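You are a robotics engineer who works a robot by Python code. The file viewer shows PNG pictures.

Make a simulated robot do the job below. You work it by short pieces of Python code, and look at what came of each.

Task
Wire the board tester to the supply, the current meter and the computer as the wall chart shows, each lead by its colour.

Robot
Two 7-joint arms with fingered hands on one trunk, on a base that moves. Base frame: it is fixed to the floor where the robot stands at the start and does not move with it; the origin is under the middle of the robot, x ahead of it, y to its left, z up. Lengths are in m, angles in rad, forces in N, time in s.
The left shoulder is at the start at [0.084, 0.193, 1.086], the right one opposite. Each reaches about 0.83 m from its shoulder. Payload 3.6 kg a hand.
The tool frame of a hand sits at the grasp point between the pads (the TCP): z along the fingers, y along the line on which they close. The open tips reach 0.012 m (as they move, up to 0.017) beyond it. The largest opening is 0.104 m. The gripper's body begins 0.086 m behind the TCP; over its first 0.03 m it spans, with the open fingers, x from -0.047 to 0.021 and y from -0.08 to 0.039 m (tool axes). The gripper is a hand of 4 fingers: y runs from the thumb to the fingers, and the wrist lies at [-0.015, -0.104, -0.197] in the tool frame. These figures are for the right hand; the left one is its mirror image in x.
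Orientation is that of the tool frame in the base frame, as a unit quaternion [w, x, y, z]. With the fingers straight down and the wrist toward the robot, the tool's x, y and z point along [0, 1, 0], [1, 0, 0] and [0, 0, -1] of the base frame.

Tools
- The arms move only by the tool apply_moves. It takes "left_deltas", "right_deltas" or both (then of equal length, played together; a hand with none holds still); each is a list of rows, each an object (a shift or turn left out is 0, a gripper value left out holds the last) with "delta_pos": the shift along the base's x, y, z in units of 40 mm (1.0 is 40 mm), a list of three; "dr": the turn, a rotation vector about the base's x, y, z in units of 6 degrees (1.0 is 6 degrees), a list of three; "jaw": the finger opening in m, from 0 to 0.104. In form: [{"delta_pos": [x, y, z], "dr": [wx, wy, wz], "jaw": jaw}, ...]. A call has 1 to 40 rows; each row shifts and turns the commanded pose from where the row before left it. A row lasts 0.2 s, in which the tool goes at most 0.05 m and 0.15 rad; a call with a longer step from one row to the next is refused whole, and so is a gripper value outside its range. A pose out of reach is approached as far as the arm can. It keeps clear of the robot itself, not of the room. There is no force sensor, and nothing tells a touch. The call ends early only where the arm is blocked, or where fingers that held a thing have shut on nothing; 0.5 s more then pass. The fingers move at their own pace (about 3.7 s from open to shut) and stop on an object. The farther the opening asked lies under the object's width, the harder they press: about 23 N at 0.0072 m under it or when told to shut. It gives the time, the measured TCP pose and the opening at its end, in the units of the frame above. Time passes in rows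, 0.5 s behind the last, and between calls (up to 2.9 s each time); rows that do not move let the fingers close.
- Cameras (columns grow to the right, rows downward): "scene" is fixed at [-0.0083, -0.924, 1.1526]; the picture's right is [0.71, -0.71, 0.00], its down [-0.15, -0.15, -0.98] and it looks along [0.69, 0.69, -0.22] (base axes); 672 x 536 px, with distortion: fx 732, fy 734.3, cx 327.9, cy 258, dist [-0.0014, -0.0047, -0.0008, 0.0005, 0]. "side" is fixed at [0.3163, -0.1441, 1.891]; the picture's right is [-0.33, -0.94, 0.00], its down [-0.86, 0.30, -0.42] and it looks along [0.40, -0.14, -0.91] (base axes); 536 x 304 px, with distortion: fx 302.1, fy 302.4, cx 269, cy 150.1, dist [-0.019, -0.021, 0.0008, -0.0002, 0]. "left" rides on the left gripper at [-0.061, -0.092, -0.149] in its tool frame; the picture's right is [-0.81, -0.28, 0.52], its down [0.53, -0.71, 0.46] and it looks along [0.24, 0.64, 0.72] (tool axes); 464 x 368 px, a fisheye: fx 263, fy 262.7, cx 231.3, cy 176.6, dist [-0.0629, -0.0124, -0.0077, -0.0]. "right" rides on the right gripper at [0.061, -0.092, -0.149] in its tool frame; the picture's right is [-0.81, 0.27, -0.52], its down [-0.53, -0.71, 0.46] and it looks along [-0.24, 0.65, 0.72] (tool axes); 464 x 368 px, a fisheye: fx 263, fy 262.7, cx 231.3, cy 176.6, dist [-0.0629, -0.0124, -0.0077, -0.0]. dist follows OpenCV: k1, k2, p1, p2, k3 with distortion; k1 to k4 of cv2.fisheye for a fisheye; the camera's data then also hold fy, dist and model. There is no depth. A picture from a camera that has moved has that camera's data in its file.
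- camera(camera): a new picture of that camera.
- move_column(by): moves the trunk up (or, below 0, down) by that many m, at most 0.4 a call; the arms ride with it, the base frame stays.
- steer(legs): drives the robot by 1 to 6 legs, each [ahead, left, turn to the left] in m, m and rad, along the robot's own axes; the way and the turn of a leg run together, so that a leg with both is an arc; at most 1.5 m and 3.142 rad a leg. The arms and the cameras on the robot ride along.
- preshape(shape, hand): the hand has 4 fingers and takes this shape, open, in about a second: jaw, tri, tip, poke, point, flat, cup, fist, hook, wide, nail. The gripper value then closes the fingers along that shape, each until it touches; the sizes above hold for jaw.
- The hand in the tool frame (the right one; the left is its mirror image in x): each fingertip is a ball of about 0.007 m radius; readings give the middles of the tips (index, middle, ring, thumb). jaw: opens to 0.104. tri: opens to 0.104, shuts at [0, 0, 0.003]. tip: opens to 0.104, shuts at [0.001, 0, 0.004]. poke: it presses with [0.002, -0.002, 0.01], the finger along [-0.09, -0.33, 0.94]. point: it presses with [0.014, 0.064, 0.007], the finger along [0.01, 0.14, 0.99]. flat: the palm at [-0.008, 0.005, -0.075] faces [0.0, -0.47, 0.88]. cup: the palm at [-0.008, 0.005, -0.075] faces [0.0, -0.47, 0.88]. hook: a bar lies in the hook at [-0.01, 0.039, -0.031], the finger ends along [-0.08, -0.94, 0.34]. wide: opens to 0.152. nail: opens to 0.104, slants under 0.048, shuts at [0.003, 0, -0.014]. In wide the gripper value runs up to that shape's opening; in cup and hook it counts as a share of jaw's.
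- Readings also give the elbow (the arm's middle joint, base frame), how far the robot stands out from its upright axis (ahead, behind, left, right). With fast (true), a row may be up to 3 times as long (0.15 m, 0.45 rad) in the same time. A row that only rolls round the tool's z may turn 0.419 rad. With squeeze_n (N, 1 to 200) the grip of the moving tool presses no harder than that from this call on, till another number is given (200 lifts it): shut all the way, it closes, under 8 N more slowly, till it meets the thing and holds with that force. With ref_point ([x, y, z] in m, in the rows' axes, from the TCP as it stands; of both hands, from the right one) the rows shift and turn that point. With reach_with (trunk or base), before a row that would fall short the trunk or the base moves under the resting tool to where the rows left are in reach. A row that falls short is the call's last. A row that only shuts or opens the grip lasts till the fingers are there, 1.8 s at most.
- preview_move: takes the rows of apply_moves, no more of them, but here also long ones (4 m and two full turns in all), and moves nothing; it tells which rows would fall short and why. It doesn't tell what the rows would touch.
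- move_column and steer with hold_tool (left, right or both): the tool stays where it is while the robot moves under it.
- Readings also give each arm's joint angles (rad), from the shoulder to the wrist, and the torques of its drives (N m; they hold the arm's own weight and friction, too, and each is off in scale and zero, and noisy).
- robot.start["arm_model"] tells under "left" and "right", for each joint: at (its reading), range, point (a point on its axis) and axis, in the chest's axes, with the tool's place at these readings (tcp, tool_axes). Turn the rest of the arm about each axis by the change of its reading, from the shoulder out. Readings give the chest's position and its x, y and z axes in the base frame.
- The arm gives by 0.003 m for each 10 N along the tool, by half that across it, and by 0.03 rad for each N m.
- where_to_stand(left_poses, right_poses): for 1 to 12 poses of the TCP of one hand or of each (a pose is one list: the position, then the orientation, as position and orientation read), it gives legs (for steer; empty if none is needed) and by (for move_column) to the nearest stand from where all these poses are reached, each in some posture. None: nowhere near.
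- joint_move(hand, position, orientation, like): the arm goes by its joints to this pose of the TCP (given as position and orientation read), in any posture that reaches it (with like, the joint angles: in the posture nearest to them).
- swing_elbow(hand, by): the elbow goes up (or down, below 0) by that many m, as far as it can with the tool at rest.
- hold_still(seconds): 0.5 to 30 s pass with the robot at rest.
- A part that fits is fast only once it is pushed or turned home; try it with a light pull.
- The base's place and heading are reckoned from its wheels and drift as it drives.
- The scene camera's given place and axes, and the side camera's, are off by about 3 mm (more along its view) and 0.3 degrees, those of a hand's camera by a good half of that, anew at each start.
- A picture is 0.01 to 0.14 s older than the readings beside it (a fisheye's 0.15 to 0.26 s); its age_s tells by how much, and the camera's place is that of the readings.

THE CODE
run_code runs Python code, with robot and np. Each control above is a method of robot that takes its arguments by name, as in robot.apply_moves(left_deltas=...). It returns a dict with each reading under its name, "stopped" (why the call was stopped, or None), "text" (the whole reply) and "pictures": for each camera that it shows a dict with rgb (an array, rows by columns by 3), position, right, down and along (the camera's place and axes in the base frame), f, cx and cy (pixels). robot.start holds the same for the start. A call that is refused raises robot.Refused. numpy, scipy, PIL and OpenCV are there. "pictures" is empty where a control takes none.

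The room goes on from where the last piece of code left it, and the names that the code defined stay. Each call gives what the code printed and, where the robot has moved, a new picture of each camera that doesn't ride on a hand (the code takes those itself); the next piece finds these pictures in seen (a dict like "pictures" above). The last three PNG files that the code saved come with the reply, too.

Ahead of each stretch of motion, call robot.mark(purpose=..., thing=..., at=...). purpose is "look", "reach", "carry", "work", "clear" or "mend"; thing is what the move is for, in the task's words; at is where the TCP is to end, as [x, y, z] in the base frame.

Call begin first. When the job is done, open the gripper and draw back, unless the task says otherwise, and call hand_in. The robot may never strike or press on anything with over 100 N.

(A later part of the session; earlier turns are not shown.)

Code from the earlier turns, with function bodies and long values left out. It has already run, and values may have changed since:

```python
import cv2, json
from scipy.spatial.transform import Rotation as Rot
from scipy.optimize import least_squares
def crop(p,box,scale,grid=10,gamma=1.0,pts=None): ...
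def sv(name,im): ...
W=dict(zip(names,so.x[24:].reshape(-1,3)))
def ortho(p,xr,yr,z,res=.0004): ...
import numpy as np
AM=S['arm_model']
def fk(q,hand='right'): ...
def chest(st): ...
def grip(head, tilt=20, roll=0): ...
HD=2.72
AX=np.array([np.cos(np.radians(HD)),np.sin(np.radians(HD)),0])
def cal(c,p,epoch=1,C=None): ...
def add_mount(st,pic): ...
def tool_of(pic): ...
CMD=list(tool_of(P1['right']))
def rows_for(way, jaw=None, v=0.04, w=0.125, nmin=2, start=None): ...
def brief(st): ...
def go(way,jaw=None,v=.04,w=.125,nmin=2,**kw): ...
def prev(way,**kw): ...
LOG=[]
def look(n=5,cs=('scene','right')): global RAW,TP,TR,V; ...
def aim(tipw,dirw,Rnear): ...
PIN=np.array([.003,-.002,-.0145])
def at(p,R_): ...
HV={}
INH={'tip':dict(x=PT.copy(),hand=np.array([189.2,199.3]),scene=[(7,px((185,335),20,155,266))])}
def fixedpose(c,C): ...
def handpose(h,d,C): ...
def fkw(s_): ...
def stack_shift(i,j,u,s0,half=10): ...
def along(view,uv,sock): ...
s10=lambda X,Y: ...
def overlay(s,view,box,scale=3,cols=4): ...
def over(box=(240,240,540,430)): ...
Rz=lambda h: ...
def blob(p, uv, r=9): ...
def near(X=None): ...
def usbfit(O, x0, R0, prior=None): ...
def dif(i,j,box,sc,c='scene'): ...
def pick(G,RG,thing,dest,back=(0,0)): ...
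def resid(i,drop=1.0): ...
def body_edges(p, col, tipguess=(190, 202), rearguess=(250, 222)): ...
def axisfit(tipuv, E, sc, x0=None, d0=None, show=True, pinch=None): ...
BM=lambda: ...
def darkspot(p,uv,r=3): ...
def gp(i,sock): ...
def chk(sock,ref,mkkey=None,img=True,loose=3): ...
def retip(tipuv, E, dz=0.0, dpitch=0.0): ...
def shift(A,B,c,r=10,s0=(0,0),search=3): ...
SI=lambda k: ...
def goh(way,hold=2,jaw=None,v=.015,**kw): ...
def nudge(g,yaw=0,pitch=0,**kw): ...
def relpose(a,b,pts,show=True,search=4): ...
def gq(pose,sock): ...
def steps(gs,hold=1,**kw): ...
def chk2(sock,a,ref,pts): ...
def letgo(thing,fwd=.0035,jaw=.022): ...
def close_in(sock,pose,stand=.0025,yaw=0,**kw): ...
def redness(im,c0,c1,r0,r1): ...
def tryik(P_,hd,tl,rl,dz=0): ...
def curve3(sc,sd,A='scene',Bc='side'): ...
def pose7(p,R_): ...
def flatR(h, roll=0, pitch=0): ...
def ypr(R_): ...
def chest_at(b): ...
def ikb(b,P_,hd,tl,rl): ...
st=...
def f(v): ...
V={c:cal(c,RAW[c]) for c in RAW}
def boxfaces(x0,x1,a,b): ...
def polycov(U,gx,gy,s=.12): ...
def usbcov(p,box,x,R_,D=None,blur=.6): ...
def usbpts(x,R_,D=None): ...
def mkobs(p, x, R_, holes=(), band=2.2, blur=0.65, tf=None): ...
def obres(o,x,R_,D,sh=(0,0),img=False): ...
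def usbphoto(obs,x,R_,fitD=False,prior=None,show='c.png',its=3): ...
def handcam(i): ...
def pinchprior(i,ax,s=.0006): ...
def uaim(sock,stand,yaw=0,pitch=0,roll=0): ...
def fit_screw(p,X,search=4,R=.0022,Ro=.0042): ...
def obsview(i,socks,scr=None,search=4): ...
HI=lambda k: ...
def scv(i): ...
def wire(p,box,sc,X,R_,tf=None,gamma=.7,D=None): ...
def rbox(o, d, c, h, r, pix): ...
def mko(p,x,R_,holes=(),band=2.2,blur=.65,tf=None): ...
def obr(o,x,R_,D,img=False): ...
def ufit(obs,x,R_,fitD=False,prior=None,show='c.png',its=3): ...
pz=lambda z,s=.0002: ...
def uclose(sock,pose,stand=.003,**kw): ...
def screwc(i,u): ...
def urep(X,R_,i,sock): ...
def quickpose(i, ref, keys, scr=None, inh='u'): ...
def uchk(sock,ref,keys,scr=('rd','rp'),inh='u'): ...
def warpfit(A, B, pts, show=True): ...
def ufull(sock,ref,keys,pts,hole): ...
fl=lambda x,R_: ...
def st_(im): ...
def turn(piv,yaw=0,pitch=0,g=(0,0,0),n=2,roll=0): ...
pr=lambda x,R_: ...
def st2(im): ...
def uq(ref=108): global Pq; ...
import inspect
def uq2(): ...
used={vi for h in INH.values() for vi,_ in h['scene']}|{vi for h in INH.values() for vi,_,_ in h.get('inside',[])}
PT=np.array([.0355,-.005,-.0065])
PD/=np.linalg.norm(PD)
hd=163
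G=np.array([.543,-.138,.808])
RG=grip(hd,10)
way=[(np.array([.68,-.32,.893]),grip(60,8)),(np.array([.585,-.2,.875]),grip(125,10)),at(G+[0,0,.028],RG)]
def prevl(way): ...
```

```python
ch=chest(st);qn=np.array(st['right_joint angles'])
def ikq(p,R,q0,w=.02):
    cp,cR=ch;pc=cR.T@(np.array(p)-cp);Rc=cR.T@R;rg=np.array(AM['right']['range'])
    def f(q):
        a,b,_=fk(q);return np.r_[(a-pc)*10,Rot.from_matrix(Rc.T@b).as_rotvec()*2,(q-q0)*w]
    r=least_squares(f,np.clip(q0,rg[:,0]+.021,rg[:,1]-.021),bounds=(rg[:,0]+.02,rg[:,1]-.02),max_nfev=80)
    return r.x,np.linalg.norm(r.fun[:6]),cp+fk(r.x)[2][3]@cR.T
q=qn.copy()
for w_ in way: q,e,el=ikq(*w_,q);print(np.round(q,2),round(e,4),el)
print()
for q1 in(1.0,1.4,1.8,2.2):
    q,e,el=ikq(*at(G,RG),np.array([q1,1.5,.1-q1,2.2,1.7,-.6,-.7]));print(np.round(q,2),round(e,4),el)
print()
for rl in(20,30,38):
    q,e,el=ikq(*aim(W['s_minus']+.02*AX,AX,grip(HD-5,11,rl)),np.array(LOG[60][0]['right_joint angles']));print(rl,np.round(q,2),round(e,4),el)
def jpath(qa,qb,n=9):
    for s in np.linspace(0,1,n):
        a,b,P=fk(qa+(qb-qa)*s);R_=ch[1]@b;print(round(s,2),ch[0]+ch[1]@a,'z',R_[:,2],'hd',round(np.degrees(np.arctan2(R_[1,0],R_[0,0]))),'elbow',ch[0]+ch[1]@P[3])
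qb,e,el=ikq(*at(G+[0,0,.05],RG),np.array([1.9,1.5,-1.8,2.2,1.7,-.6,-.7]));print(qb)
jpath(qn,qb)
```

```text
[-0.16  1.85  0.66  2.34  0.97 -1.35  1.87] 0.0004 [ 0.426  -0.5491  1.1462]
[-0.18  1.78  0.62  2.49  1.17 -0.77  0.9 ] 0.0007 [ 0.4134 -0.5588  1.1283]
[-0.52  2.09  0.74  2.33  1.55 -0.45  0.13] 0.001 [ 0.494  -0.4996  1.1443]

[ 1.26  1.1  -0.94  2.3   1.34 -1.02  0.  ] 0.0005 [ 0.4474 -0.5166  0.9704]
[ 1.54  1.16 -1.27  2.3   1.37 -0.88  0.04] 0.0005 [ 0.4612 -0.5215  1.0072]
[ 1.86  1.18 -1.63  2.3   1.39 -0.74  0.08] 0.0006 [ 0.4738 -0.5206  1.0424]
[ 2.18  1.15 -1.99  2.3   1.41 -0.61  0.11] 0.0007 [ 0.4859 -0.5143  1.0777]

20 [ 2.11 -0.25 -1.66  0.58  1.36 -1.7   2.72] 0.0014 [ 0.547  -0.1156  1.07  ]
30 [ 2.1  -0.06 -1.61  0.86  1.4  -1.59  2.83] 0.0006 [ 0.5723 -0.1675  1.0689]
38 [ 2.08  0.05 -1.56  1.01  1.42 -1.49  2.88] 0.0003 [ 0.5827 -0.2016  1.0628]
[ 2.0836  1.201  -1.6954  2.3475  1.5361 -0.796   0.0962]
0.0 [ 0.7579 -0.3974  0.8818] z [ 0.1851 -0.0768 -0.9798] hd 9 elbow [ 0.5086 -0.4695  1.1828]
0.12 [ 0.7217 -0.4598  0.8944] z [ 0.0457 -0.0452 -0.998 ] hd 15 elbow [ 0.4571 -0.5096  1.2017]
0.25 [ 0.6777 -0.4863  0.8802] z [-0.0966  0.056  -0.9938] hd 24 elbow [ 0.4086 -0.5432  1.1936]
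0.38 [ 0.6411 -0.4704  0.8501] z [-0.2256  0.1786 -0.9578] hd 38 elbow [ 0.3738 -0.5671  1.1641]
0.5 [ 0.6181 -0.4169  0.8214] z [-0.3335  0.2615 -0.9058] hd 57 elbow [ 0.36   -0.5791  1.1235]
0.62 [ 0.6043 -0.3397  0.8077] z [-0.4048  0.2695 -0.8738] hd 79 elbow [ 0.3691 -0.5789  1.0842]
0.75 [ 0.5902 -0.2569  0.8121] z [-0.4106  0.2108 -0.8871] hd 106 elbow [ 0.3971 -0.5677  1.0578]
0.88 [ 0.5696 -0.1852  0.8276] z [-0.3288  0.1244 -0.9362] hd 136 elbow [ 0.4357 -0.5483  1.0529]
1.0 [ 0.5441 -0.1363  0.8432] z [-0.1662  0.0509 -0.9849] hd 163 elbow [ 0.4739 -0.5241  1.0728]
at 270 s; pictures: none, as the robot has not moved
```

```python
mid=(np.array([.66,-.33,.895]),grip(75,8))
qa,e,el=ikq(*mid,qn);print(qa,e,el)
for q1 in(1.4,1.8):
    qb,e,el=ikq(*at(G+[0,0,.04],RG),np.array([q1,1.5,.2-q1,2.2,1.7,-.6,-.7]));print(qb,e)
    jpath(qa,qb)
for h_,P_ in(('y2',[.4855,-.4257,.808]),('y1',[.524,-.4195,.808])):
    for rl in(0,10):
        print(h_,rl,*ikq(*at(P_,grip(101,10,rl)),np.array([1.6,1.5,-1.4,2.2,1.2,-.8,.8])))
```

```text
[-0.234   1.5869  0.8195  2.3866  0.9721 -1.2933  1.4339] 0.0005869491075527606 [ 0.3763 -0.5766  1.0896]
[ 1.6002  1.1752 -1.1908  2.3401  1.4592 -0.9606  0.0737] 0.0005051683410753014
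0.0 [ 0.6601 -0.33    0.8949] z [ 0.036   0.1343 -0.9904] hd 75 elbow [ 0.3763 -0.5766  1.0896]
0.12 [ 0.6438 -0.3269  0.8776] z [-0.0453  0.1314 -0.9904] hd 82 elbow [ 0.3668 -0.5794  1.0764]
0.25 [ 0.6285 -0.3126  0.8615] z [-0.1152  0.1397 -0.9835] hd 90 elbow [ 0.3634 -0.5793  1.0595]
0.38 [ 0.6146 -0.2884  0.8486] z [-0.1708  0.1495 -0.974 ] hd 99 elbow [ 0.3667 -0.5762  1.0416]
0.5 [ 0.6013 -0.2571  0.8398] z [-0.2096  0.1527 -0.9659] hd 110 elbow [ 0.3771 -0.5701  1.0252]
0.62 [ 0.5878 -0.2224  0.8352] z [-0.2297  0.1446 -0.9625] hd 123 elbow [ 0.3936 -0.5611  1.0128]
0.75 [ 0.5735 -0.1882  0.8338] z [-0.2294  0.1241 -0.9654] hd 136 elbow [ 0.415  -0.5498  1.0067]
0.88 [ 0.5585 -0.1584  0.8338] z [-0.2081  0.0921 -0.9738] hd 150 elbow [ 0.4391 -0.5369  1.0085]
1.0 [ 0.5441 -0.1363  0.8332] z [-0.1661  0.0509 -0.9849] hd 163 elbow [ 0.4636 -0.5232  1.019 ]
[ 1.9263  1.1997 -1.5578  2.3401  1.4937 -0.829   0.0896] 0.0005194487180247623
0.0 [ 0.6601 -0.33    0.8949] z [ 0.036   0.1343 -0.9904] hd 75 elbow [ 0.3763 -0.5766  1.0896]
0.12 [ 0.6436 -0.3227  0.8768] z [-0.0471  0.1436 -0.9886] hd 82 elbow [ 0.3677 -0.5791  1.0768]
0.25 [ 0.6283 -0.3033  0.8608] z [-0.1177  0.1638 -0.9795] hd 91 elbow [ 0.3659 -0.5787  1.0604]
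0.38 [ 0.614  -0.2741  0.8488] z [-0.1736  0.1824 -0.9678] hd 101 elbow [ 0.3718 -0.575   1.0437]
0.5 [ 0.5999 -0.2388  0.8416] z [-0.213   0.1897 -0.9585] hd 113 elbow [ 0.3852 -0.5682  1.03  ]
0.62 [ 0.5851 -0.2027  0.8385] z [-0.2338  0.1801 -0.9555] hd 126 elbow [ 0.4046 -0.5588  1.0225]
0.75 [ 0.5697 -0.1707  0.8375] z [-0.2337  0.1523 -0.9604] hd 139 elbow [ 0.4276 -0.5476  1.0234]
0.88 [ 0.5551 -0.1475  0.8362] z [-0.2111  0.108  -0.9715] hd 152 elbow [ 0.451  -0.5357  1.0342]
1.0 [ 0.5441 -0.1363  0.8332] z [-0.1662  0.0509 -0.9849] hd 163 elbow [ 0.4716 -0.5243  1.0549]
y2 0 [ 1.5035  2.239  -1.7379  2.4319  1.0529 -0.1683  0.5567] 0.00041371270888720545 [ 0.1982 -0.5643  1.1856]
y2 10 [ 1.5341  2.1828 -1.6212  2.4125  1.3585 -0.4404  0.3827] 0.0005517098387142125 [ 0.2113 -0.5711  1.1752]
y1 0 [ 1.5643  2.1277 -1.6714  2.3791  1.0828 -0.2795  0.6007] 0.00032511228579563815 [ 0.2219 -0.5771  1.1616]
y1 10 [ 1.5658  2.0614 -1.5504  2.3437  1.3522 -0.5281  0.4578] 0.00039949974385884344 [ 0.241  -0.582   1.1539]
at 270 s; pictures: none, as the robot has not moved
```

```python
robot.mark(purpose='reach',thing='free plug of the black lead',at=at(G,RG)[0].tolist())
go([mid],jaw=.022)
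ch=chest(st);qa=np.array(st['right_joint angles'])
hv=at(G+[0,0,.038],RG)
qb,e,el=ikq(*hv,np.array([1.8,1.5,-1.6,2.2,1.7,-.6,-.7]))
zs=[(ch[0]+ch[1]@fk(qa+(qb-qa)*s)[0])[2] for s in np.linspace(0,1,21)];print(np.round(zs,3))
if min(zs)>.826 and not st['stopped']:
    p7=pose7(*hv);st=robot.joint_move(hand='right',position=p7[:3],orientation=p7[3:],like=qb.tolist());CMD[:]=[hv[0],hv[1]];brief(st)
look(6);over((150,280,400,430))
```

```text
t 272.4 stopped None pos [0.6628, -0.3291, 0.8942] w 0.0223 q [0.056, 1.602, 0.515, 2.382, 0.969, -1.271, 1.447] tips [0.0023, 0.0192, -0.0133] [0.0018, -0.0194, -0.015] tq [7.62, 6.78, 10.13, 0.27, -0.48, 0.23, 0.0] chest [0.2237, -0.0934, 1.0972]
[0.894 0.886 0.878 0.871 0.865 0.859 0.854 0.849 0.846 0.843 0.84  0.839 0.837 0.837 0.836 0.835 0.835 0.834 0.834 0.833 0.831]
t 276.1 stopped None pos [0.5456, -0.1363, 0.8309] w 0.0223 q [-0.34, 2.197, 0.541, 2.337, 1.66, -0.323, 0.089] tips [0.0023, 0.0192, -0.0133] [0.0018, -0.0194, -0.015] tq [11.2, 2.9, 7.89, 1.0, 0.04, 0.67, 0.07] chest [0.2237, -0.0933, 1.0974]
tool [ 0.5457 -0.1385  0.8308] -cmd mm [ 1.7 -2.3 -0.4] deg [-0.28 -0.12 -0.06] read-tool [-0.1  2.2  0.1]
at 276 s; pictures: scene, side, a.png, b.png
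```

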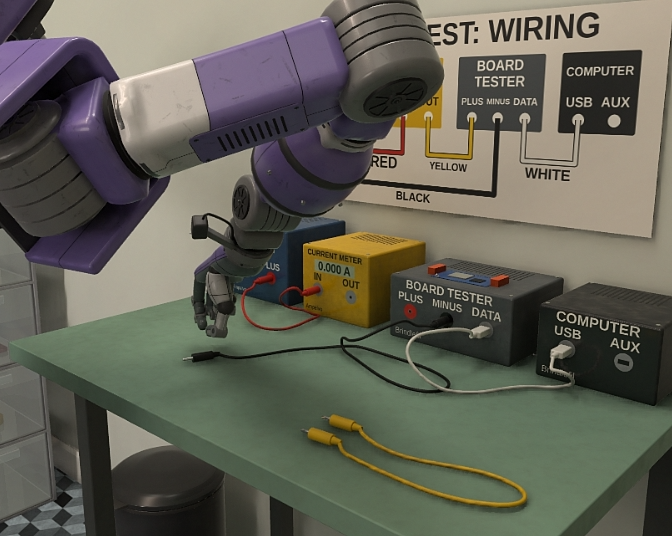

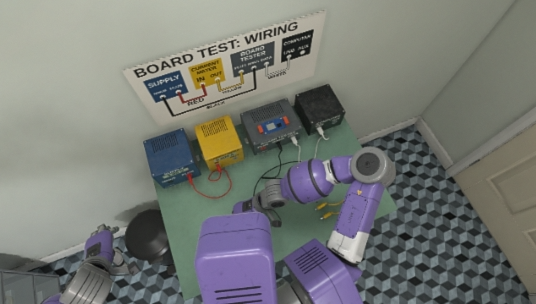

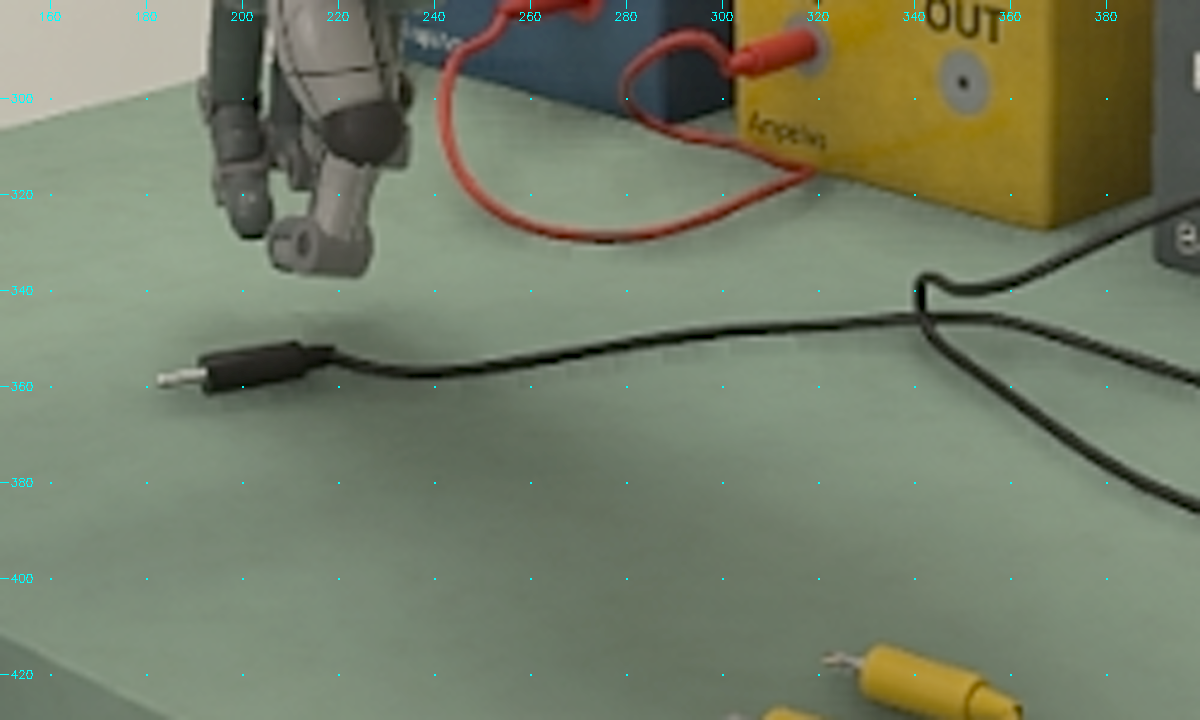

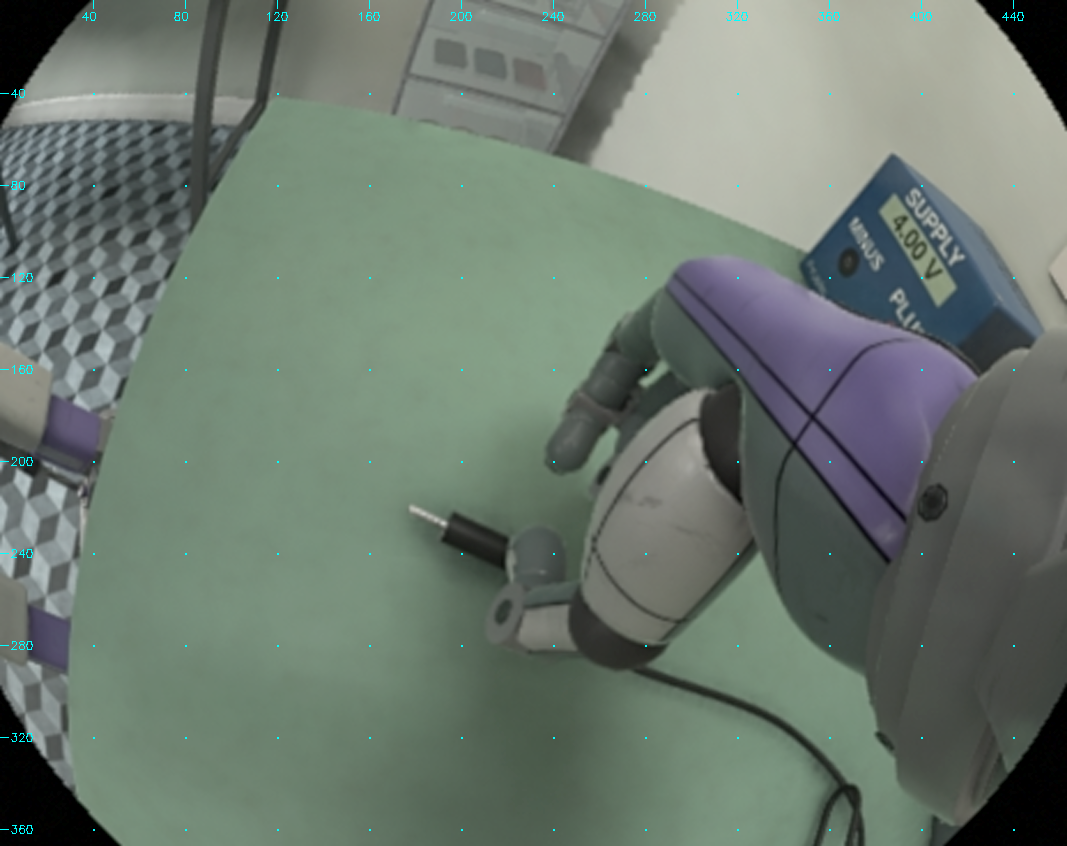

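```python
print(st['text']);print(qb)
for rl in(20,30,38):
    P=[pose7(*aim(W['s_minus']+d*AX,AX,grip(HD-5,11,rl))) for d in(-.04,.025)]
    print(rl,robot.where_to_stand(right_poses=P)['text'])
help(robot.joint_move)
```

```text
t: 276.1
left_position: [0.5326, 0.1871, 1.0783]
left_orientation: [0.001, 0.63, 0.776, 0.0]
left_grip_width: 0.1036
left_shape: jaw
left_fingertips: [[-0.0061, 0.058, 0.003], [0.0114, 0.059, 0.0039], [0.0284, 0.06, 0.0001], [-0.0001, -0.0595, 0.0023]]
left_joint angles: [2.407, 1.131, -1.094, 2.271, 1.52, -1.766, 1.094]
left_joint torques: [7.58, -0.59, 3.6, -1.56, -0.61, 0.48, 0.09]
left_elbow: [0.2898, 0.3954, 1.1387]
right_position: [0.5456, -0.1363, 0.8309]
right_orientation: [-0.085, 0.148, 0.985, 0.011]
right_grip_width: 0.0223
right_shape: nail
right_fingertips: [[0.0023, 0.0192, -0.0133], [-0.0089, -0.0037, -0.047], [-0.0247, -0.0071, -0.0566], [0.0018, -0.0194, -0.015]]
right_joint angles: [-0.34, 2.197, 0.541, 2.337, 1.66, -0.323, 0.089]
right_joint torques: [11.2, 2.9, 7.89, 1.0, 0.04, 0.67, 0.07]
right_elbow: [0.4959, -0.4794, 1.1837]
trunk travel left (down, up): [-0.317, 0.219]
robot x, y, heading: [0.1593, -0.1104, 0.208]
stands out: [0.504, 0.281, 0.534, 0.512]
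chest position: [0.2237, -0.0933, 1.0974]
chest axes: [[0.817, 0.1725, -0.5502], [-0.2067, 0.9784, -0.0001], [0.5383, 0.1138, 0.835]]
[ 1.9208  1.1993 -1.5594  2.339   1.4881 -0.8254  0.089 ]
20 legs: [[0.075, 0.0, 0.0], [0.0, 0.0, 0.262]]
by: 0.0
30 legs: [[0.075, 0.0, 0.0], [0.0, 0.0, 0.262]]
by: 0.0
38 legs: [[0.075, 0.0, 0.0]]
by: -0.1
Help on function call in module __main__:

call(**given)
at 276 s; pictures: scene, side
```

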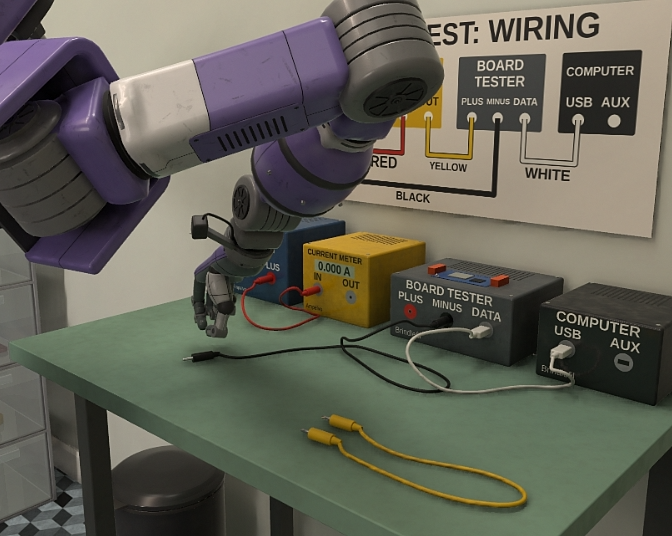

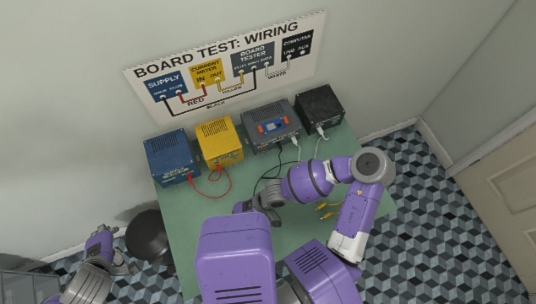

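```python
ch=chest(st);qn=np.array(st['right_joint angles'])
qa,e,el=ikq(*at(G+[0,0,.06],RG),qn);print(qa)
for P_,h_,rl in(([.66,.04,.87],20,25),([.61,-.02,.87],60,15)):
  for q1 in(1.5,2.1):
    qb,e,el=ikq(*at(P_,grip(h_,10,rl)),np.array([q1,.3,.5-q1,1.8,1.2,-1.6,2.4]));print(qb,e,el)
    jpath(qa,qb,7)
sv('a.png',crop(V['right'],(170,205,240,255),14,5,.6))
sv('b.png',crop(V['scene'],(175,335,235,375),16,5,.6))
```

```text
[-0.2894  2.157   0.5815  2.3542  1.76   -0.3952  0.0311]
[ 1.8611  0.1667 -1.2543  1.6169  1.0609 -1.9871  2.8101] 0.00023057275112683902 [ 0.58   -0.2398  1.0051]
0.0 [ 0.544  -0.1362  0.8532] z [-0.166   0.0508 -0.9848] hd 163 elbow [ 0.4864 -0.4913  1.1874]
0.17 [ 0.6136 -0.2469  0.8581] z [-0.2714  0.1848 -0.9446] hd 120 elbow [ 0.4072 -0.558   1.1477]
0.33 [ 0.6332 -0.2899  0.8292] z [-0.322   0.5042 -0.8013] hd 79 elbow [ 0.3685 -0.5774  1.0572]
0.5 [ 0.6445 -0.2418  0.7875] z [-0.3214  0.7414 -0.5892] hd 45 elbow [ 0.3909 -0.5435  0.9618]
0.67 [ 0.6525 -0.133   0.7733] z [-0.3394  0.7986 -0.4971] hd 30 elbow [ 0.4608 -0.4634  0.9097]
0.83 [ 0.6516 -0.0242  0.7965] z [-0.3052  0.6968 -0.6492] hd 25 elbow [ 0.5386 -0.3548  0.9271]
1.0 [0.6581 0.044  0.8557] z [ 0.0208  0.4506 -0.8925] hd 16 elbow [ 0.58   -0.2398  1.0051]
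[ 2.0919  0.2071 -1.5364  1.6169  1.3108 -1.7573  2.9073] 0.00014317659498351768 [ 0.5913 -0.2489  1.0683]
0.0 [ 0.544  -0.1362  0.8532] z [-0.166   0.0508 -0.9848] hd 163 elbow [ 0.4864 -0.4913  1.1874]
0.17 [ 0.6127 -0.2418  0.862 ] z [-0.2839  0.2375 -0.929 ] hd 118 elbow [ 0.4054 -0.5581  1.1507]
0.33 [ 0.6331 -0.2708  0.8386] z [-0.321   0.5982 -0.7343] hd 75 elbow [ 0.3706 -0.5771  1.0607]
0.5 [ 0.6447 -0.2062  0.8074] z [-0.3238  0.8221 -0.4684] hd 40 elbow [ 0.4026 -0.5423  0.9704]
0.67 [ 0.6447 -0.0903  0.8018] z [-0.3678  0.8506 -0.3759] hd 29 elbow [ 0.4818 -0.4623  0.9329]
0.83 [0.6352 0.0065 0.8165] z [-0.3487  0.7305 -0.5872] hd 26 elbow [ 0.5605 -0.357   0.9712]
1.0 [0.6581 0.044  0.8557] z [ 0.0208  0.4505 -0.8925] hd 16 elbow [ 0.5913 -0.2489  1.0683]
[ 1.8127  0.4017 -1.2837  2.0776  0.9459 -1.9871  2.2681] 0.00013262252143297234 [ 0.5774 -0.3138  0.9946]
0.0 [ 0.544  -0.1362  0.8532] z [-0.166   0.0508 -0.9848] hd 163 elbow [ 0.4864 -0.4913  1.1874]
0.17 [ 0.5852 -0.2369  0.8526] z [-0.2672  0.0837 -0.96  ] hd 130 elbow [ 0.4126 -0.5532  1.1572]
0.33 [ 0.5882 -0.2731  0.83  ] z [-0.3742  0.2825 -0.8833] hd 100 elbow [ 0.3723 -0.5777  1.0806]
0.5 [ 0.5867 -0.2376  0.8013] z [-0.446   0.465  -0.7648] hd 77 elbow [ 0.3847 -0.5587  0.9936]
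0.67 [ 0.5889 -0.1585  0.7926] z [-0.487   0.5163 -0.7045] hd 65 elbow [ 0.4434 -0.4997  0.9366]
0.83 [ 0.5935 -0.0771  0.8107] z [-0.4301  0.4351 -0.791 ] hd 61 elbow [ 0.5199 -0.4127  0.9364]
1.0 [ 0.6081 -0.0194  0.8552] z [-0.134   0.2779 -0.9512] hd 57 elbow [ 0.5774 -0.3138  0.9946]
[ 2.1554  0.4367 -1.6374  2.0776  1.1669 -1.6927  2.4397] 9.033795044346473e-05 [ 0.5904 -0.3206  1.0851]
0.0 [ 0.544  -0.1362  0.8532] z [-0.166   0.0508 -0.9848] hd 163 elbow [ 0.4864 -0.4913  1.1874]
0.17 [ 0.587  -0.2312  0.8595] z [-0.2752  0.1486 -0.9499] hd 127 elbow [ 0.4089 -0.5539  1.1612]
0.33 [ 0.5915 -0.2512  0.8439] z [-0.3691  0.4143 -0.8319] hd 96 elbow [ 0.3724 -0.5777  1.0841]
0.5 [ 0.5895 -0.1961  0.826 ] z [-0.445   0.6076 -0.658 ] hd 71 elbow [ 0.3974 -0.5564  1.0025]
0.67 [ 0.582  -0.1078  0.8253] z [-0.5159  0.6239 -0.5871] hd 61 elbow [ 0.4695 -0.4959  0.9644]
0.83 [ 0.5764 -0.0397  0.8333] z [-0.475   0.4959 -0.727 ] hd 61 elbow [ 0.5484 -0.4113  0.9949]
1.0 [ 0.6081 -0.0194  0.8552] z [-0.1339  0.2778 -0.9513] hd 57 elbow [ 0.5904 -0.3206  1.0851]
at 276 s; pictures: a.png, b.png
```

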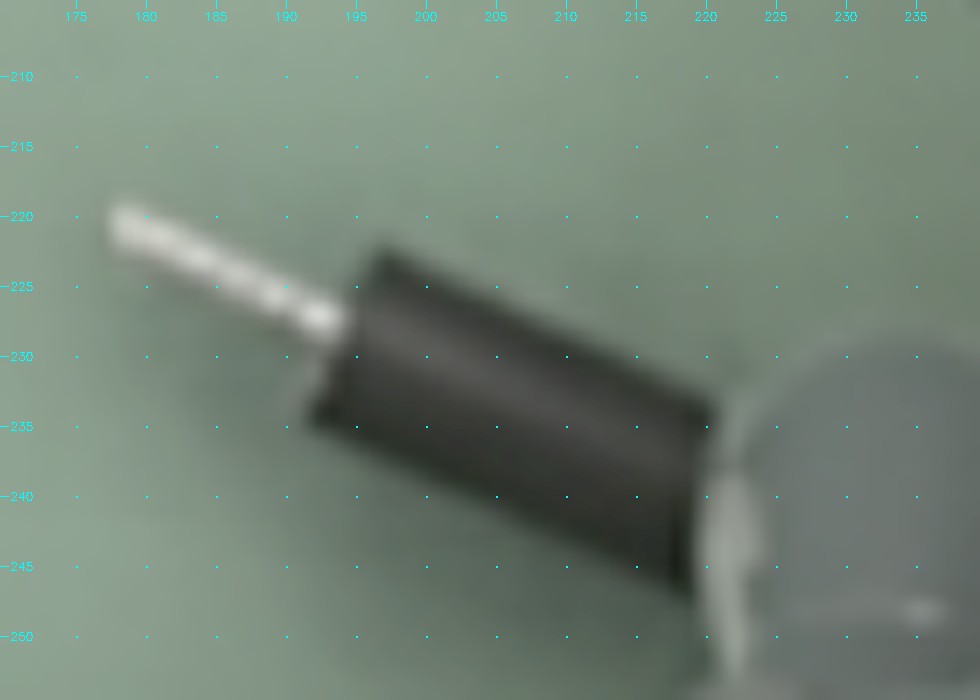

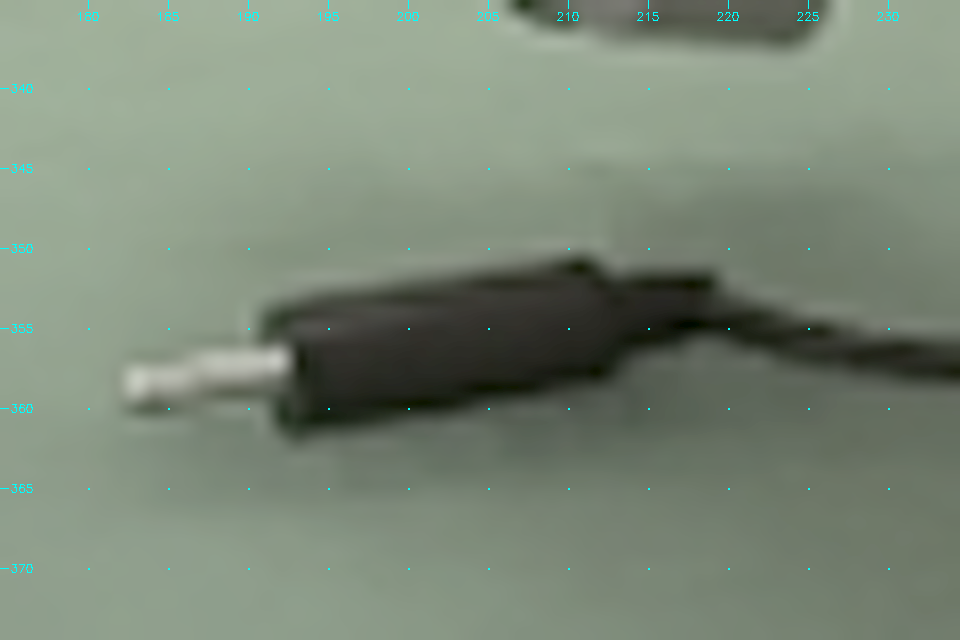

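```python
b0=np.array(st['robot x, y, heading']);ch0=chest(st)
def chb(b): R_=Rz(b[2]-b0[2]);return np.r_[b[:2],0]+R_@(ch0[0]-np.r_[b0[:2],0]),R_@ch0[1]
for db in([0,0,.45],[0,0,.55],[0,0,.65],[-.02,.1,.4]):
    ch=chb(b0+db);print(db)
    q,e,el=ikq(*at(G+[0,0,.04],RG),qn);print('  k1',np.round(q,2),round(e,3),el)
    for rl in(20,30):
        for d in(-.04,.02):
            q,e,el=ikq(*aim(W['s_minus']+d*AX,AX,grip(HD-5,11,rl)),np.array([-.7,2.3,.9,1.5,1.4,-1.5,2.7]));print('  s_minus',rl,np.round(q,2),round(e,3),el)
    for s,rl in(('m_out',20),('t_plus',0)):
        q,e,el=ikq(*aim(W[s]-.02*AX,AX,grip(HD-5,11,rl)),np.array([-.5,2.0,.7,1.8,1.2,-1.5,2.6]));print('  ',s,rl,np.round(q,2),round(e,3),el)
    for h_,P_ in(('y2',[.4855,-.4257,.808]),('y1',[.524,-.4195,.808])):
        q,e,el=ikq(*at(P_,grip(101,10,0)),np.array([-.3,1.0,.7,2.2,1.2,-.8,.8]));print('  ',h_,np.round(q,2),round(e,3),el)
ch=ch0
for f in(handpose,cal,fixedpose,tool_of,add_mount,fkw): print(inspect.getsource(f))
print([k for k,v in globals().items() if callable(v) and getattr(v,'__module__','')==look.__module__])
```

```text
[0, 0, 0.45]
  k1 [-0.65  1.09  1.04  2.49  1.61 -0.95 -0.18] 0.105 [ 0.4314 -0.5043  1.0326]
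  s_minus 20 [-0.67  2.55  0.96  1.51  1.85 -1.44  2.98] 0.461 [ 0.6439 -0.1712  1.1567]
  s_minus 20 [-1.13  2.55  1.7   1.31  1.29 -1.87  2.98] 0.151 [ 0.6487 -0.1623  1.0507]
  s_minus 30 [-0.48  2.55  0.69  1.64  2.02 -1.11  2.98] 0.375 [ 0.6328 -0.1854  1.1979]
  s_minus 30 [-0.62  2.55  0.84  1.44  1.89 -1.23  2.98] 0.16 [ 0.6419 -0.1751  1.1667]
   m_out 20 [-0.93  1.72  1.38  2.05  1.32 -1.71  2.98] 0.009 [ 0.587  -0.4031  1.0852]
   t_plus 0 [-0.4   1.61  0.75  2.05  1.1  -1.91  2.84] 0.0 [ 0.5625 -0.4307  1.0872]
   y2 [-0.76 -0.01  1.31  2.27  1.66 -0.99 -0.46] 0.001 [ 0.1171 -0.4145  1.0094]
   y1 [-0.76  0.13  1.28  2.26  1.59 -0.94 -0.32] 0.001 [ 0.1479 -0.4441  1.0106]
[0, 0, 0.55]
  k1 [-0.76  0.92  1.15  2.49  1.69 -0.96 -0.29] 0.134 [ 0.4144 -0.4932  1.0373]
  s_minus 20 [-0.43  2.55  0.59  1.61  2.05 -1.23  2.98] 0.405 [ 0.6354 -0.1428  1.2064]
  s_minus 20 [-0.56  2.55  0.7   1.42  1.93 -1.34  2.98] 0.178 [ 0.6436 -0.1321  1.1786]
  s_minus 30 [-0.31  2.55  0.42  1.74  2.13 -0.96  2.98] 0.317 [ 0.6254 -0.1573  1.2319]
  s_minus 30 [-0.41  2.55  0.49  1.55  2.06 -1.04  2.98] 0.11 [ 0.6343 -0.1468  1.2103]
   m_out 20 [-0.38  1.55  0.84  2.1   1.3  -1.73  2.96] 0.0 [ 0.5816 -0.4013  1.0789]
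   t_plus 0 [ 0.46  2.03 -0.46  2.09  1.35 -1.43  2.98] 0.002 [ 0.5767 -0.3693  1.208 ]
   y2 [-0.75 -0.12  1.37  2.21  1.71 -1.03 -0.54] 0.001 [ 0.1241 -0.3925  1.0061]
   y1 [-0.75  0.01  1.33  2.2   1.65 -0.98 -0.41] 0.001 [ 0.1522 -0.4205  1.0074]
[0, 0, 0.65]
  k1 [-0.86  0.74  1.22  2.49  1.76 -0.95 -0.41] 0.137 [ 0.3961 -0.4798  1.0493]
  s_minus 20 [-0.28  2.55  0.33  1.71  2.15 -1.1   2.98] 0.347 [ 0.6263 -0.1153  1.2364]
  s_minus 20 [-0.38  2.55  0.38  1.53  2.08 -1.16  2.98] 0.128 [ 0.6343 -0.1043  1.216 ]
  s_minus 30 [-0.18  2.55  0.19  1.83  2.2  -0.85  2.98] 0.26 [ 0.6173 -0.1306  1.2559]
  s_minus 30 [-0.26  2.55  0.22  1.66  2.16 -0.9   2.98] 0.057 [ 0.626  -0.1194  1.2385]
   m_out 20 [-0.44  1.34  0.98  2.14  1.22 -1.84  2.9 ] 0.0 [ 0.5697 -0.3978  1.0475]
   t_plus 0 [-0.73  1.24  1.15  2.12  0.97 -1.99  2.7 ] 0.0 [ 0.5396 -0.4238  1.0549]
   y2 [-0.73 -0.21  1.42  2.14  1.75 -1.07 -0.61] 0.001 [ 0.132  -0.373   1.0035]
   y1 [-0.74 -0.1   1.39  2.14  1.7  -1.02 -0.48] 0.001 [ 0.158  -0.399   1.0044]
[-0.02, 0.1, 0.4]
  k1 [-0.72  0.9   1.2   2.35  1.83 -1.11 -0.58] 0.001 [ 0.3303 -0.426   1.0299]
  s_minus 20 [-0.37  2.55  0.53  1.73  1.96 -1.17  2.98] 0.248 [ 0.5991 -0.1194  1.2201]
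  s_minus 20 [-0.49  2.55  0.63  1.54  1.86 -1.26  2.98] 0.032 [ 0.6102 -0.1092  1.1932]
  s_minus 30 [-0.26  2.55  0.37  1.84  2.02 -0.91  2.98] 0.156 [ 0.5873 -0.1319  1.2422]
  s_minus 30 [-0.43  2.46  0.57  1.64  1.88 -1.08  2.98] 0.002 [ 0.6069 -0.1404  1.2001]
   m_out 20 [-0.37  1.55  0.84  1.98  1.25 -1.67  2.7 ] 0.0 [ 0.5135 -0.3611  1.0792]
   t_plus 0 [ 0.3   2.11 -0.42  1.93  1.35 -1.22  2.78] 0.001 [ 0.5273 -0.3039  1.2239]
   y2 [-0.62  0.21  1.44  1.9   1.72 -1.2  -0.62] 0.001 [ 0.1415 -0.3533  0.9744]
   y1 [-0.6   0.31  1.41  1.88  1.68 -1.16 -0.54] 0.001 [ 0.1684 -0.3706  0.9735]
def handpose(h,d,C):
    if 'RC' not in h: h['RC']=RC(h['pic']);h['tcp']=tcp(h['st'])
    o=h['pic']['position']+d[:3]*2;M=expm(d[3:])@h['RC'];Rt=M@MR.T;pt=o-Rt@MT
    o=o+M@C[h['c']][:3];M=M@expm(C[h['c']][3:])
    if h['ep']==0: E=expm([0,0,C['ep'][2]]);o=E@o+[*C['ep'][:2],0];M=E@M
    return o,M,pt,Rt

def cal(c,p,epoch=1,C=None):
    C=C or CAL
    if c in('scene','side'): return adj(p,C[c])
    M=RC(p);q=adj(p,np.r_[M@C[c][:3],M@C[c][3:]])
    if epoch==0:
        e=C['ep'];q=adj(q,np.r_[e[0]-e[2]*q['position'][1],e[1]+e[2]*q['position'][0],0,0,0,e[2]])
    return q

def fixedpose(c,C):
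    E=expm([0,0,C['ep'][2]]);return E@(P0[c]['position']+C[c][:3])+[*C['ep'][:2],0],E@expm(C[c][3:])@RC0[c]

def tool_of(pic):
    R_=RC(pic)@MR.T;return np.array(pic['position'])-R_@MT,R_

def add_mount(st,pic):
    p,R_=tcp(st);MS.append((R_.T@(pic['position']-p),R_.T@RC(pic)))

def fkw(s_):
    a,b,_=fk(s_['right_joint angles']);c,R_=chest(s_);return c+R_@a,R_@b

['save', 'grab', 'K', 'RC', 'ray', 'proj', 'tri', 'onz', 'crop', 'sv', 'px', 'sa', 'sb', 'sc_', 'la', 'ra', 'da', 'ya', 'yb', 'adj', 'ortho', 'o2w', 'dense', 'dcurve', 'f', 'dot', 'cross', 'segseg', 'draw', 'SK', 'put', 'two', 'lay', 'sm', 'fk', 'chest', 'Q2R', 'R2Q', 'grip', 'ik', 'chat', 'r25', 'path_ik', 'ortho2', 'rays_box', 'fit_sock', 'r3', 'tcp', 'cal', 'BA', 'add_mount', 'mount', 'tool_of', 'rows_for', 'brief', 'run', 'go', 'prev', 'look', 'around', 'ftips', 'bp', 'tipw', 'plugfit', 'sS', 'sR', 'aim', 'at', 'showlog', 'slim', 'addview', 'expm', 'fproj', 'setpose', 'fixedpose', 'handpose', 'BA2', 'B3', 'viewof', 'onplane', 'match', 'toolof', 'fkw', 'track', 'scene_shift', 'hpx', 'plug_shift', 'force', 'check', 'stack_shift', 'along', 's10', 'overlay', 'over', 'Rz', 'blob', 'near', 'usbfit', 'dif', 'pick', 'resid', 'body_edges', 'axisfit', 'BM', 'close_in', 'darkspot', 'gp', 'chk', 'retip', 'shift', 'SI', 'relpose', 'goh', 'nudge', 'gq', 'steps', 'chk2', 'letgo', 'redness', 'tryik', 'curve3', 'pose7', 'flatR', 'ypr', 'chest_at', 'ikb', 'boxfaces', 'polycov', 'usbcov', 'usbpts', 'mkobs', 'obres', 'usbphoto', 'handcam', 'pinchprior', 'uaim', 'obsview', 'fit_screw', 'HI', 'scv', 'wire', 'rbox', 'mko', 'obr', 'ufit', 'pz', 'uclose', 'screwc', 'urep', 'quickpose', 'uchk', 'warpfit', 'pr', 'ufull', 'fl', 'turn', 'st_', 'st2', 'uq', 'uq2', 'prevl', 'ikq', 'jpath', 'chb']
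at 276 s; pictures: none, as the robot has not moved
```

```python
for db in([-.02,.18,.2],[-.02,.18,.3],[-.02,.25,.1],[-.02,.25,.2],[-.02,.32,0]):
    ch=chb(b0+db);print(db)
    q,e,el=ikq(*at(G+[0,0,.04],RG),qn);print('  k1',np.round(q,2),round(e,3),el)
    for rl in(15,28):
        for d in(-.04,.015):
            q,e,el=ikq(*aim(W['s_minus']+d*AX,AX,grip(HD-5,11,rl)),np.array([-.7,2.3,.9,1.5,1.4,-1.5,2.7]));print('  s_minus',rl,np.round(q,2),round(e,3),el)
    for s,rl in(('m_out',20),('t_plus',0)):
        q,e,el=ikq(*aim(W[s]-.02*AX,AX,grip(HD-5,11,rl)),np.array([-.5,1.5,.7,1.8,1.2,-1.5,2.6]));print('  ',s,rl,np.round(q,2),round(e,3),el)
    for h_,P_ in(('y2',[.4855,-.4257,.808]),):
        q,e,el=ikq(*at(P_,grip(101,10,0)),np.array([-.3,1.0,.7,2.2,1.2,-.8,.8]));print('  ',h_,np.round(q,2),round(e,3),el)
ch=ch0
print(LOG[60][0]['robot x, y, heading'],LOG[0][0]['robot x, y, heading'],robot.start['stands out'])
```

```text
[-0.02, 0.18, 0.2]
  k1 [-0.57  1.06  1.1   2.18  1.91 -1.23 -0.75] 0.001 [ 0.3003 -0.3774  1.0214]
  s_minus 15 [-1.13  2.38  1.64  1.74  1.29 -1.92  2.98] 0.16 [ 0.5918 -0.1516  1.0531]
  s_minus 15 [-0.73  2.53  1.03  1.54  1.57 -1.54  2.97] 0.0 [ 0.5965 -0.1128  1.1416]
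  s_minus 28 [-0.35  2.55  0.55  1.84  1.87 -1.02  2.98] 0.085 [ 0.5659 -0.1292  1.2247]
  s_minus 28 [-0.72  2.38  1.07  1.63  1.59 -1.37  2.93] 0.0 [ 0.5877 -0.158   1.1366]
   m_out 20 [-0.42  1.74  0.81  1.85  1.31 -1.51  2.55] 0.0 [ 0.4785 -0.3209  1.1091]
   t_plus 0 [-0.41  1.66  0.75  1.78  0.98 -1.65  2.41] 0.0 [ 0.4598 -0.3348  1.0938]
   y2 [-0.49  0.53  1.4   1.67  1.7  -1.31 -0.7 ] 0.001 [ 0.1595 -0.3263  0.9609]
[-0.02, 0.18, 0.3]
  k1 [-0.66  0.91  1.21  2.19  1.93 -1.26 -0.81] 0.001 [ 0.2932 -0.3617  1.0221]
  s_minus 15 [-0.34  2.55  0.49  1.81  1.87 -1.21  2.98] 0.19 [ 0.5829 -0.0873  1.2258]
  s_minus 15 [-0.91  2.3   1.33  1.64  1.39 -1.73  2.98] 0.002 [ 0.6079 -0.1312  1.0963]
  s_minus 28 [-0.2   2.55  0.3   1.93  1.93 -0.88  2.98] 0.067 [ 0.5655 -0.1019  1.2527]
  s_minus 28 [-0.67  2.22  1.02  1.71  1.56 -1.38  2.96] 0.0 [ 0.5946 -0.1617  1.136 ]
   m_out 20 [-0.37  1.52  0.85  1.89  1.21 -1.63  2.49] 0.0 [ 0.471  -0.3201  1.0748]
   t_plus 0 [-0.46  1.44  0.9   1.82  0.86 -1.74  2.31] 0.0 [ 0.4501 -0.3313  1.0613]
   y2 [-0.53  0.44  1.47  1.61  1.73 -1.33 -0.76] 0.001 [ 0.1706 -0.3112  0.9646]
[-0.02, 0.25, 0.1]
  k1 [-0.48  1.13  1.05  2.    1.98 -1.35 -0.93] 0.001 [ 0.2799 -0.3218  1.0208]
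  s_minus 15 [-1.12  2.33  1.61  1.83  1.25 -1.89  2.98] 0.002 [ 0.5612 -0.1419  1.0567]
  s_minus 15 [-0.71  2.49  1.02  1.58  1.53 -1.51  2.88] 0.0 [ 0.5726 -0.0993  1.1429]
  s_minus 28 [-0.7   2.25  1.08  1.89  1.51 -1.4   2.98] 0.001 [ 0.5456 -0.1676  1.1352]
  s_minus 28 [-0.72  2.35  1.06  1.63  1.57 -1.36  2.82] 0.0 [ 0.5589 -0.1407  1.1362]
   m_out 20 [-0.45  1.78  0.81  1.72  1.33 -1.43  2.38] 0.0 [ 0.448  -0.2759  1.114 ]
   t_plus 0 [-0.43  1.74  0.72  1.63  1.   -1.5   2.28] 0.0 [ 0.437  -0.2836  1.1056]
   y2 [-0.37  0.76  1.36  1.36  1.69 -1.4  -0.84] 0.001 [ 0.19   -0.2899  0.9622]
[-0.02, 0.25, 0.2]
  k1 [ 1.08  2.13 -1.23  2.01  2.78 -0.81 -1.61] 0.002 [ 0.3459 -0.2806  1.2168]
  s_minus 15 [-1.13  2.17  1.62  1.9   1.26 -1.88  2.98] 0.041 [ 0.5679 -0.1449  1.0593]
  s_minus 15 [-0.67  2.33  0.97  1.67  1.5  -1.52  2.91] 0.0 [ 0.5812 -0.104   1.1436]
  s_minus 28 [-0.86  2.04  1.3   1.96  1.41 -1.54  2.98] 0.003 [ 0.5489 -0.1782  1.0998]
  s_minus 28 [-0.67  2.18  1.02  1.72  1.54 -1.37  2.84] 0.0 [ 0.5648 -0.1452  1.1349]
   m_out 20 [-0.37  1.57  0.83  1.77  1.23 -1.54  2.33] 0.0 [ 0.4416 -0.2757  1.0832]
   t_plus 0 [-0.42  1.52  0.83  1.67  0.88 -1.59  2.19] 0.0 [ 0.4281 -0.2823  1.0723]
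   y2 [-0.44  0.68  1.46  1.3   1.71 -1.42 -0.9 ] 0.001 [ 0.2032 -0.2771  0.9668]
[-0.02, 0.32, 0]
  k1 [-0.37  1.25  0.95  1.78  2.04 -1.44 -1.1 ] 0.001 [ 0.2713 -0.2661  1.0286]
  s_minus 15 [-0.66  2.37  0.99  1.84  1.46 -1.51  2.92] 0.0 [ 0.5291 -0.1059  1.1491]
  s_minus 15 [-0.71  2.46  1.01  1.57  1.49 -1.48  2.76] 0.0 [ 0.5435 -0.079   1.1426]
  s_minus 28 [-0.66  2.22  1.03  1.86  1.51 -1.36  2.83] 0.0 [ 0.5066 -0.1442  1.139 ]
  s_minus 28 [-0.72  2.33  1.06  1.6   1.56 -1.34  2.67] 0.0 [ 0.5267 -0.1154  1.1346]
   m_out 20 [-0.51  1.87  0.84  1.55  1.38 -1.34  2.19] 0.0 [ 0.4258 -0.2219  1.1204]
   t_plus 0 [-0.51  1.86  0.72  1.42  1.08 -1.32  2.15] 0.0 [ 0.4246 -0.2231  1.1174]
   y2 [-0.17  1.04  1.22  0.94  1.68 -1.47 -1.04] 0.001 [ 0.2348 -0.2522  0.9805]
[0.1171, 0.0705, 0.206] [0.1168, 0.0705, 0.205] [0.607, 0.281, 0.334, 0.505]
at 276 s; pictures: none, as the robot has not moved
```

```python
look(6,('scene','right','left','side'))
sv('a.png',crop(V['right'],(0,0,300,200),4,20,.7))
sv('b.png',np.hstack([ortho(V[c],(-.4,1.1),(-.3,1.4),0.,.0025) for c in('right','side')]))
sv('c.png',np.hstack([cv2.resize(LOG[k][1]['right']['rgb'],None,fx=1.4,fy=1.4) for k in(81,96)]))
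for db in([-.064,.303,0],[-.045,.307,0],[-.045,.29,.05]):
    ch=chb(b0+db);print(db)
    q,e,el=ikq(*at(G+[0,0,.04],RG),qn);print('  k1',np.round(q,2),round(e,3),el)
    for rl in(20,28):
        for d in(-.04,.025):
            q,e,el=ikq(*aim(W['s_minus']+d*AX,AX,grip(HD-5,11,rl)),np.array([-.7,2.3,.9,1.5,1.4,-1.5,2.7]));print('  s_minus',rl,np.round(q,2),round(e,3),el)
    for s,rl in(('m_out',20),('t_plus',0)):
        q,e,el=ikq(*aim(W[s]+.02*AX,AX,grip(HD-5,11,rl)),np.array([-.5,1.5,.7,1.8,1.2,-1.5,2.6]));print('  ',s,rl,np.round(q,2),round(e,3),el)
    for h_,P_ in(('y2',[.4855,-.4257,.808]),('y1',[.524,-.4195,.808])):
        q,e,el=ikq(*at(P_,grip(101,10,0)),np.array([-.3,1.0,.7,2.2,1.2,-.8,.8]));print('  ',h_,np.round(q,2),round(e,3),el)
ch=ch0
```

```text
tool [ 0.5457 -0.1385  0.8308] -cmd mm [ 1.7 -2.3 -0.4] deg [-0.28 -0.12 -0.06] read-tool [-0.1  2.2  0.1]
[-0.064, 0.303, 0]
  k1 [-0.26  1.42  0.75  1.68  2.12 -1.33 -1.12] 0.001 [ 0.2738 -0.2813  1.0518]
  s_minus 20 [-0.71  2.43  1.04  1.63  1.51 -1.43  2.79] 0.0 [ 0.4953 -0.1059  1.1419]
  s_minus 20 [-0.83  2.55  1.16  1.27  1.5  -1.46  2.57] 0.0 [ 0.5133 -0.0689  1.1175]
  s_minus 28 [-0.72  2.34  1.07  1.65  1.56 -1.34  2.73] 0.0 [ 0.4845 -0.1287  1.1363]
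  s_minus 28 [-0.8   2.49  1.11  1.29  1.62 -1.34  2.52] 0.0 [ 0.5065 -0.0865  1.1235]
   m_out 20 [-0.74  2.16  0.97  1.1   1.54 -1.27  2.04] 0.001 [ 0.4548 -0.1755  1.1184]
   t_plus 0 [-0.77  2.19  0.84  0.94  1.3  -1.21  2.  ] 0.001 [ 0.4591 -0.1715  1.1103]
   y2 [-0.08  1.08  1.09  0.98  1.68 -1.41 -0.96] 0.001 [ 0.2105 -0.2701  0.9802]
   y1 [ 0.06  1.15  0.92  0.9   1.69 -1.36 -0.94] 0.002 [ 0.2401 -0.2714  0.9869]
[-0.045, 0.307, 0]
  k1 [-0.31  1.34  0.84  1.73  2.07 -1.38 -1.09] 0.001 [ 0.2727 -0.2789  1.0398]
  s_minus 20 [-0.69  2.39  1.02  1.72  1.5  -1.44  2.84] 0.0 [ 0.5079 -0.1139  1.1442]
  s_minus 20 [-0.76  2.51  1.06  1.39  1.55 -1.42  2.63] 0.0 [ 0.5263 -0.0766  1.1331]
  s_minus 28 [-0.69  2.3   1.05  1.74  1.54 -1.35  2.78] 0.0 [ 0.4959 -0.1368  1.1382]
  s_minus 28 [-0.77  2.43  1.1   1.4   1.6  -1.34  2.58] 0.0 [ 0.5182 -0.0985  1.1283]
   m_out 20 [-0.69  2.09  0.94  1.22  1.5  -1.28  2.09] 0.001 [ 0.4581 -0.1882  1.1225]
   t_plus 0 [-0.7   2.11  0.8   1.08  1.25 -1.23  2.06] 0.001 [ 0.4613 -0.1858  1.1169]
   y2 [-0.13  1.05  1.15  0.99  1.68 -1.43 -0.98] 0.001 [ 0.217  -0.2649  0.9784]
   y1 [-0.02  1.12  1.01  0.94  1.69 -1.38 -0.95] 0.001 [ 0.245  -0.2672  0.9837]
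[-0.045, 0.29, 0.05]
  k1 [-0.37  1.26  0.93  1.8   2.03 -1.39 -1.04] 0.001 [ 0.2735 -0.2888  1.03  ]
  s_minus 20 [-0.68  2.35  1.02  1.75  1.5  -1.45  2.88] 0.0 [ 0.5182 -0.1204  1.1444]
  s_minus 20 [-0.75  2.47  1.05  1.42  1.54 -1.43  2.68] 0.0 [ 0.5352 -0.0848  1.1345]
  s_minus 28 [-0.68  2.26  1.04  1.77  1.53 -1.35  2.83] 0.0 [ 0.5062 -0.1442  1.1383]
  s_minus 28 [-0.76  2.39  1.08  1.44  1.59 -1.34  2.63] 0.0 [ 0.527  -0.1073  1.1298]
   m_out 20 [-0.64  2.03  0.9   1.3   1.48 -1.3   2.14] 0.0 [ 0.4618 -0.2034  1.1235]
   t_plus 0 [-0.65  2.04  0.77  1.16  1.22 -1.26  2.11] 0.001 [ 0.463  -0.2029  1.1192]
   y2 [-0.23  0.96  1.25  1.09  1.68 -1.42 -0.94] 0.001 [ 0.2087 -0.2719  0.9724]
   y1 [-0.14  1.03  1.15  1.04  1.67 -1.38 -0.9 ] 0.001 [ 0.2361 -0.2753  0.9761]
at 276 s; pictures: a.png, b.png, c.png
```

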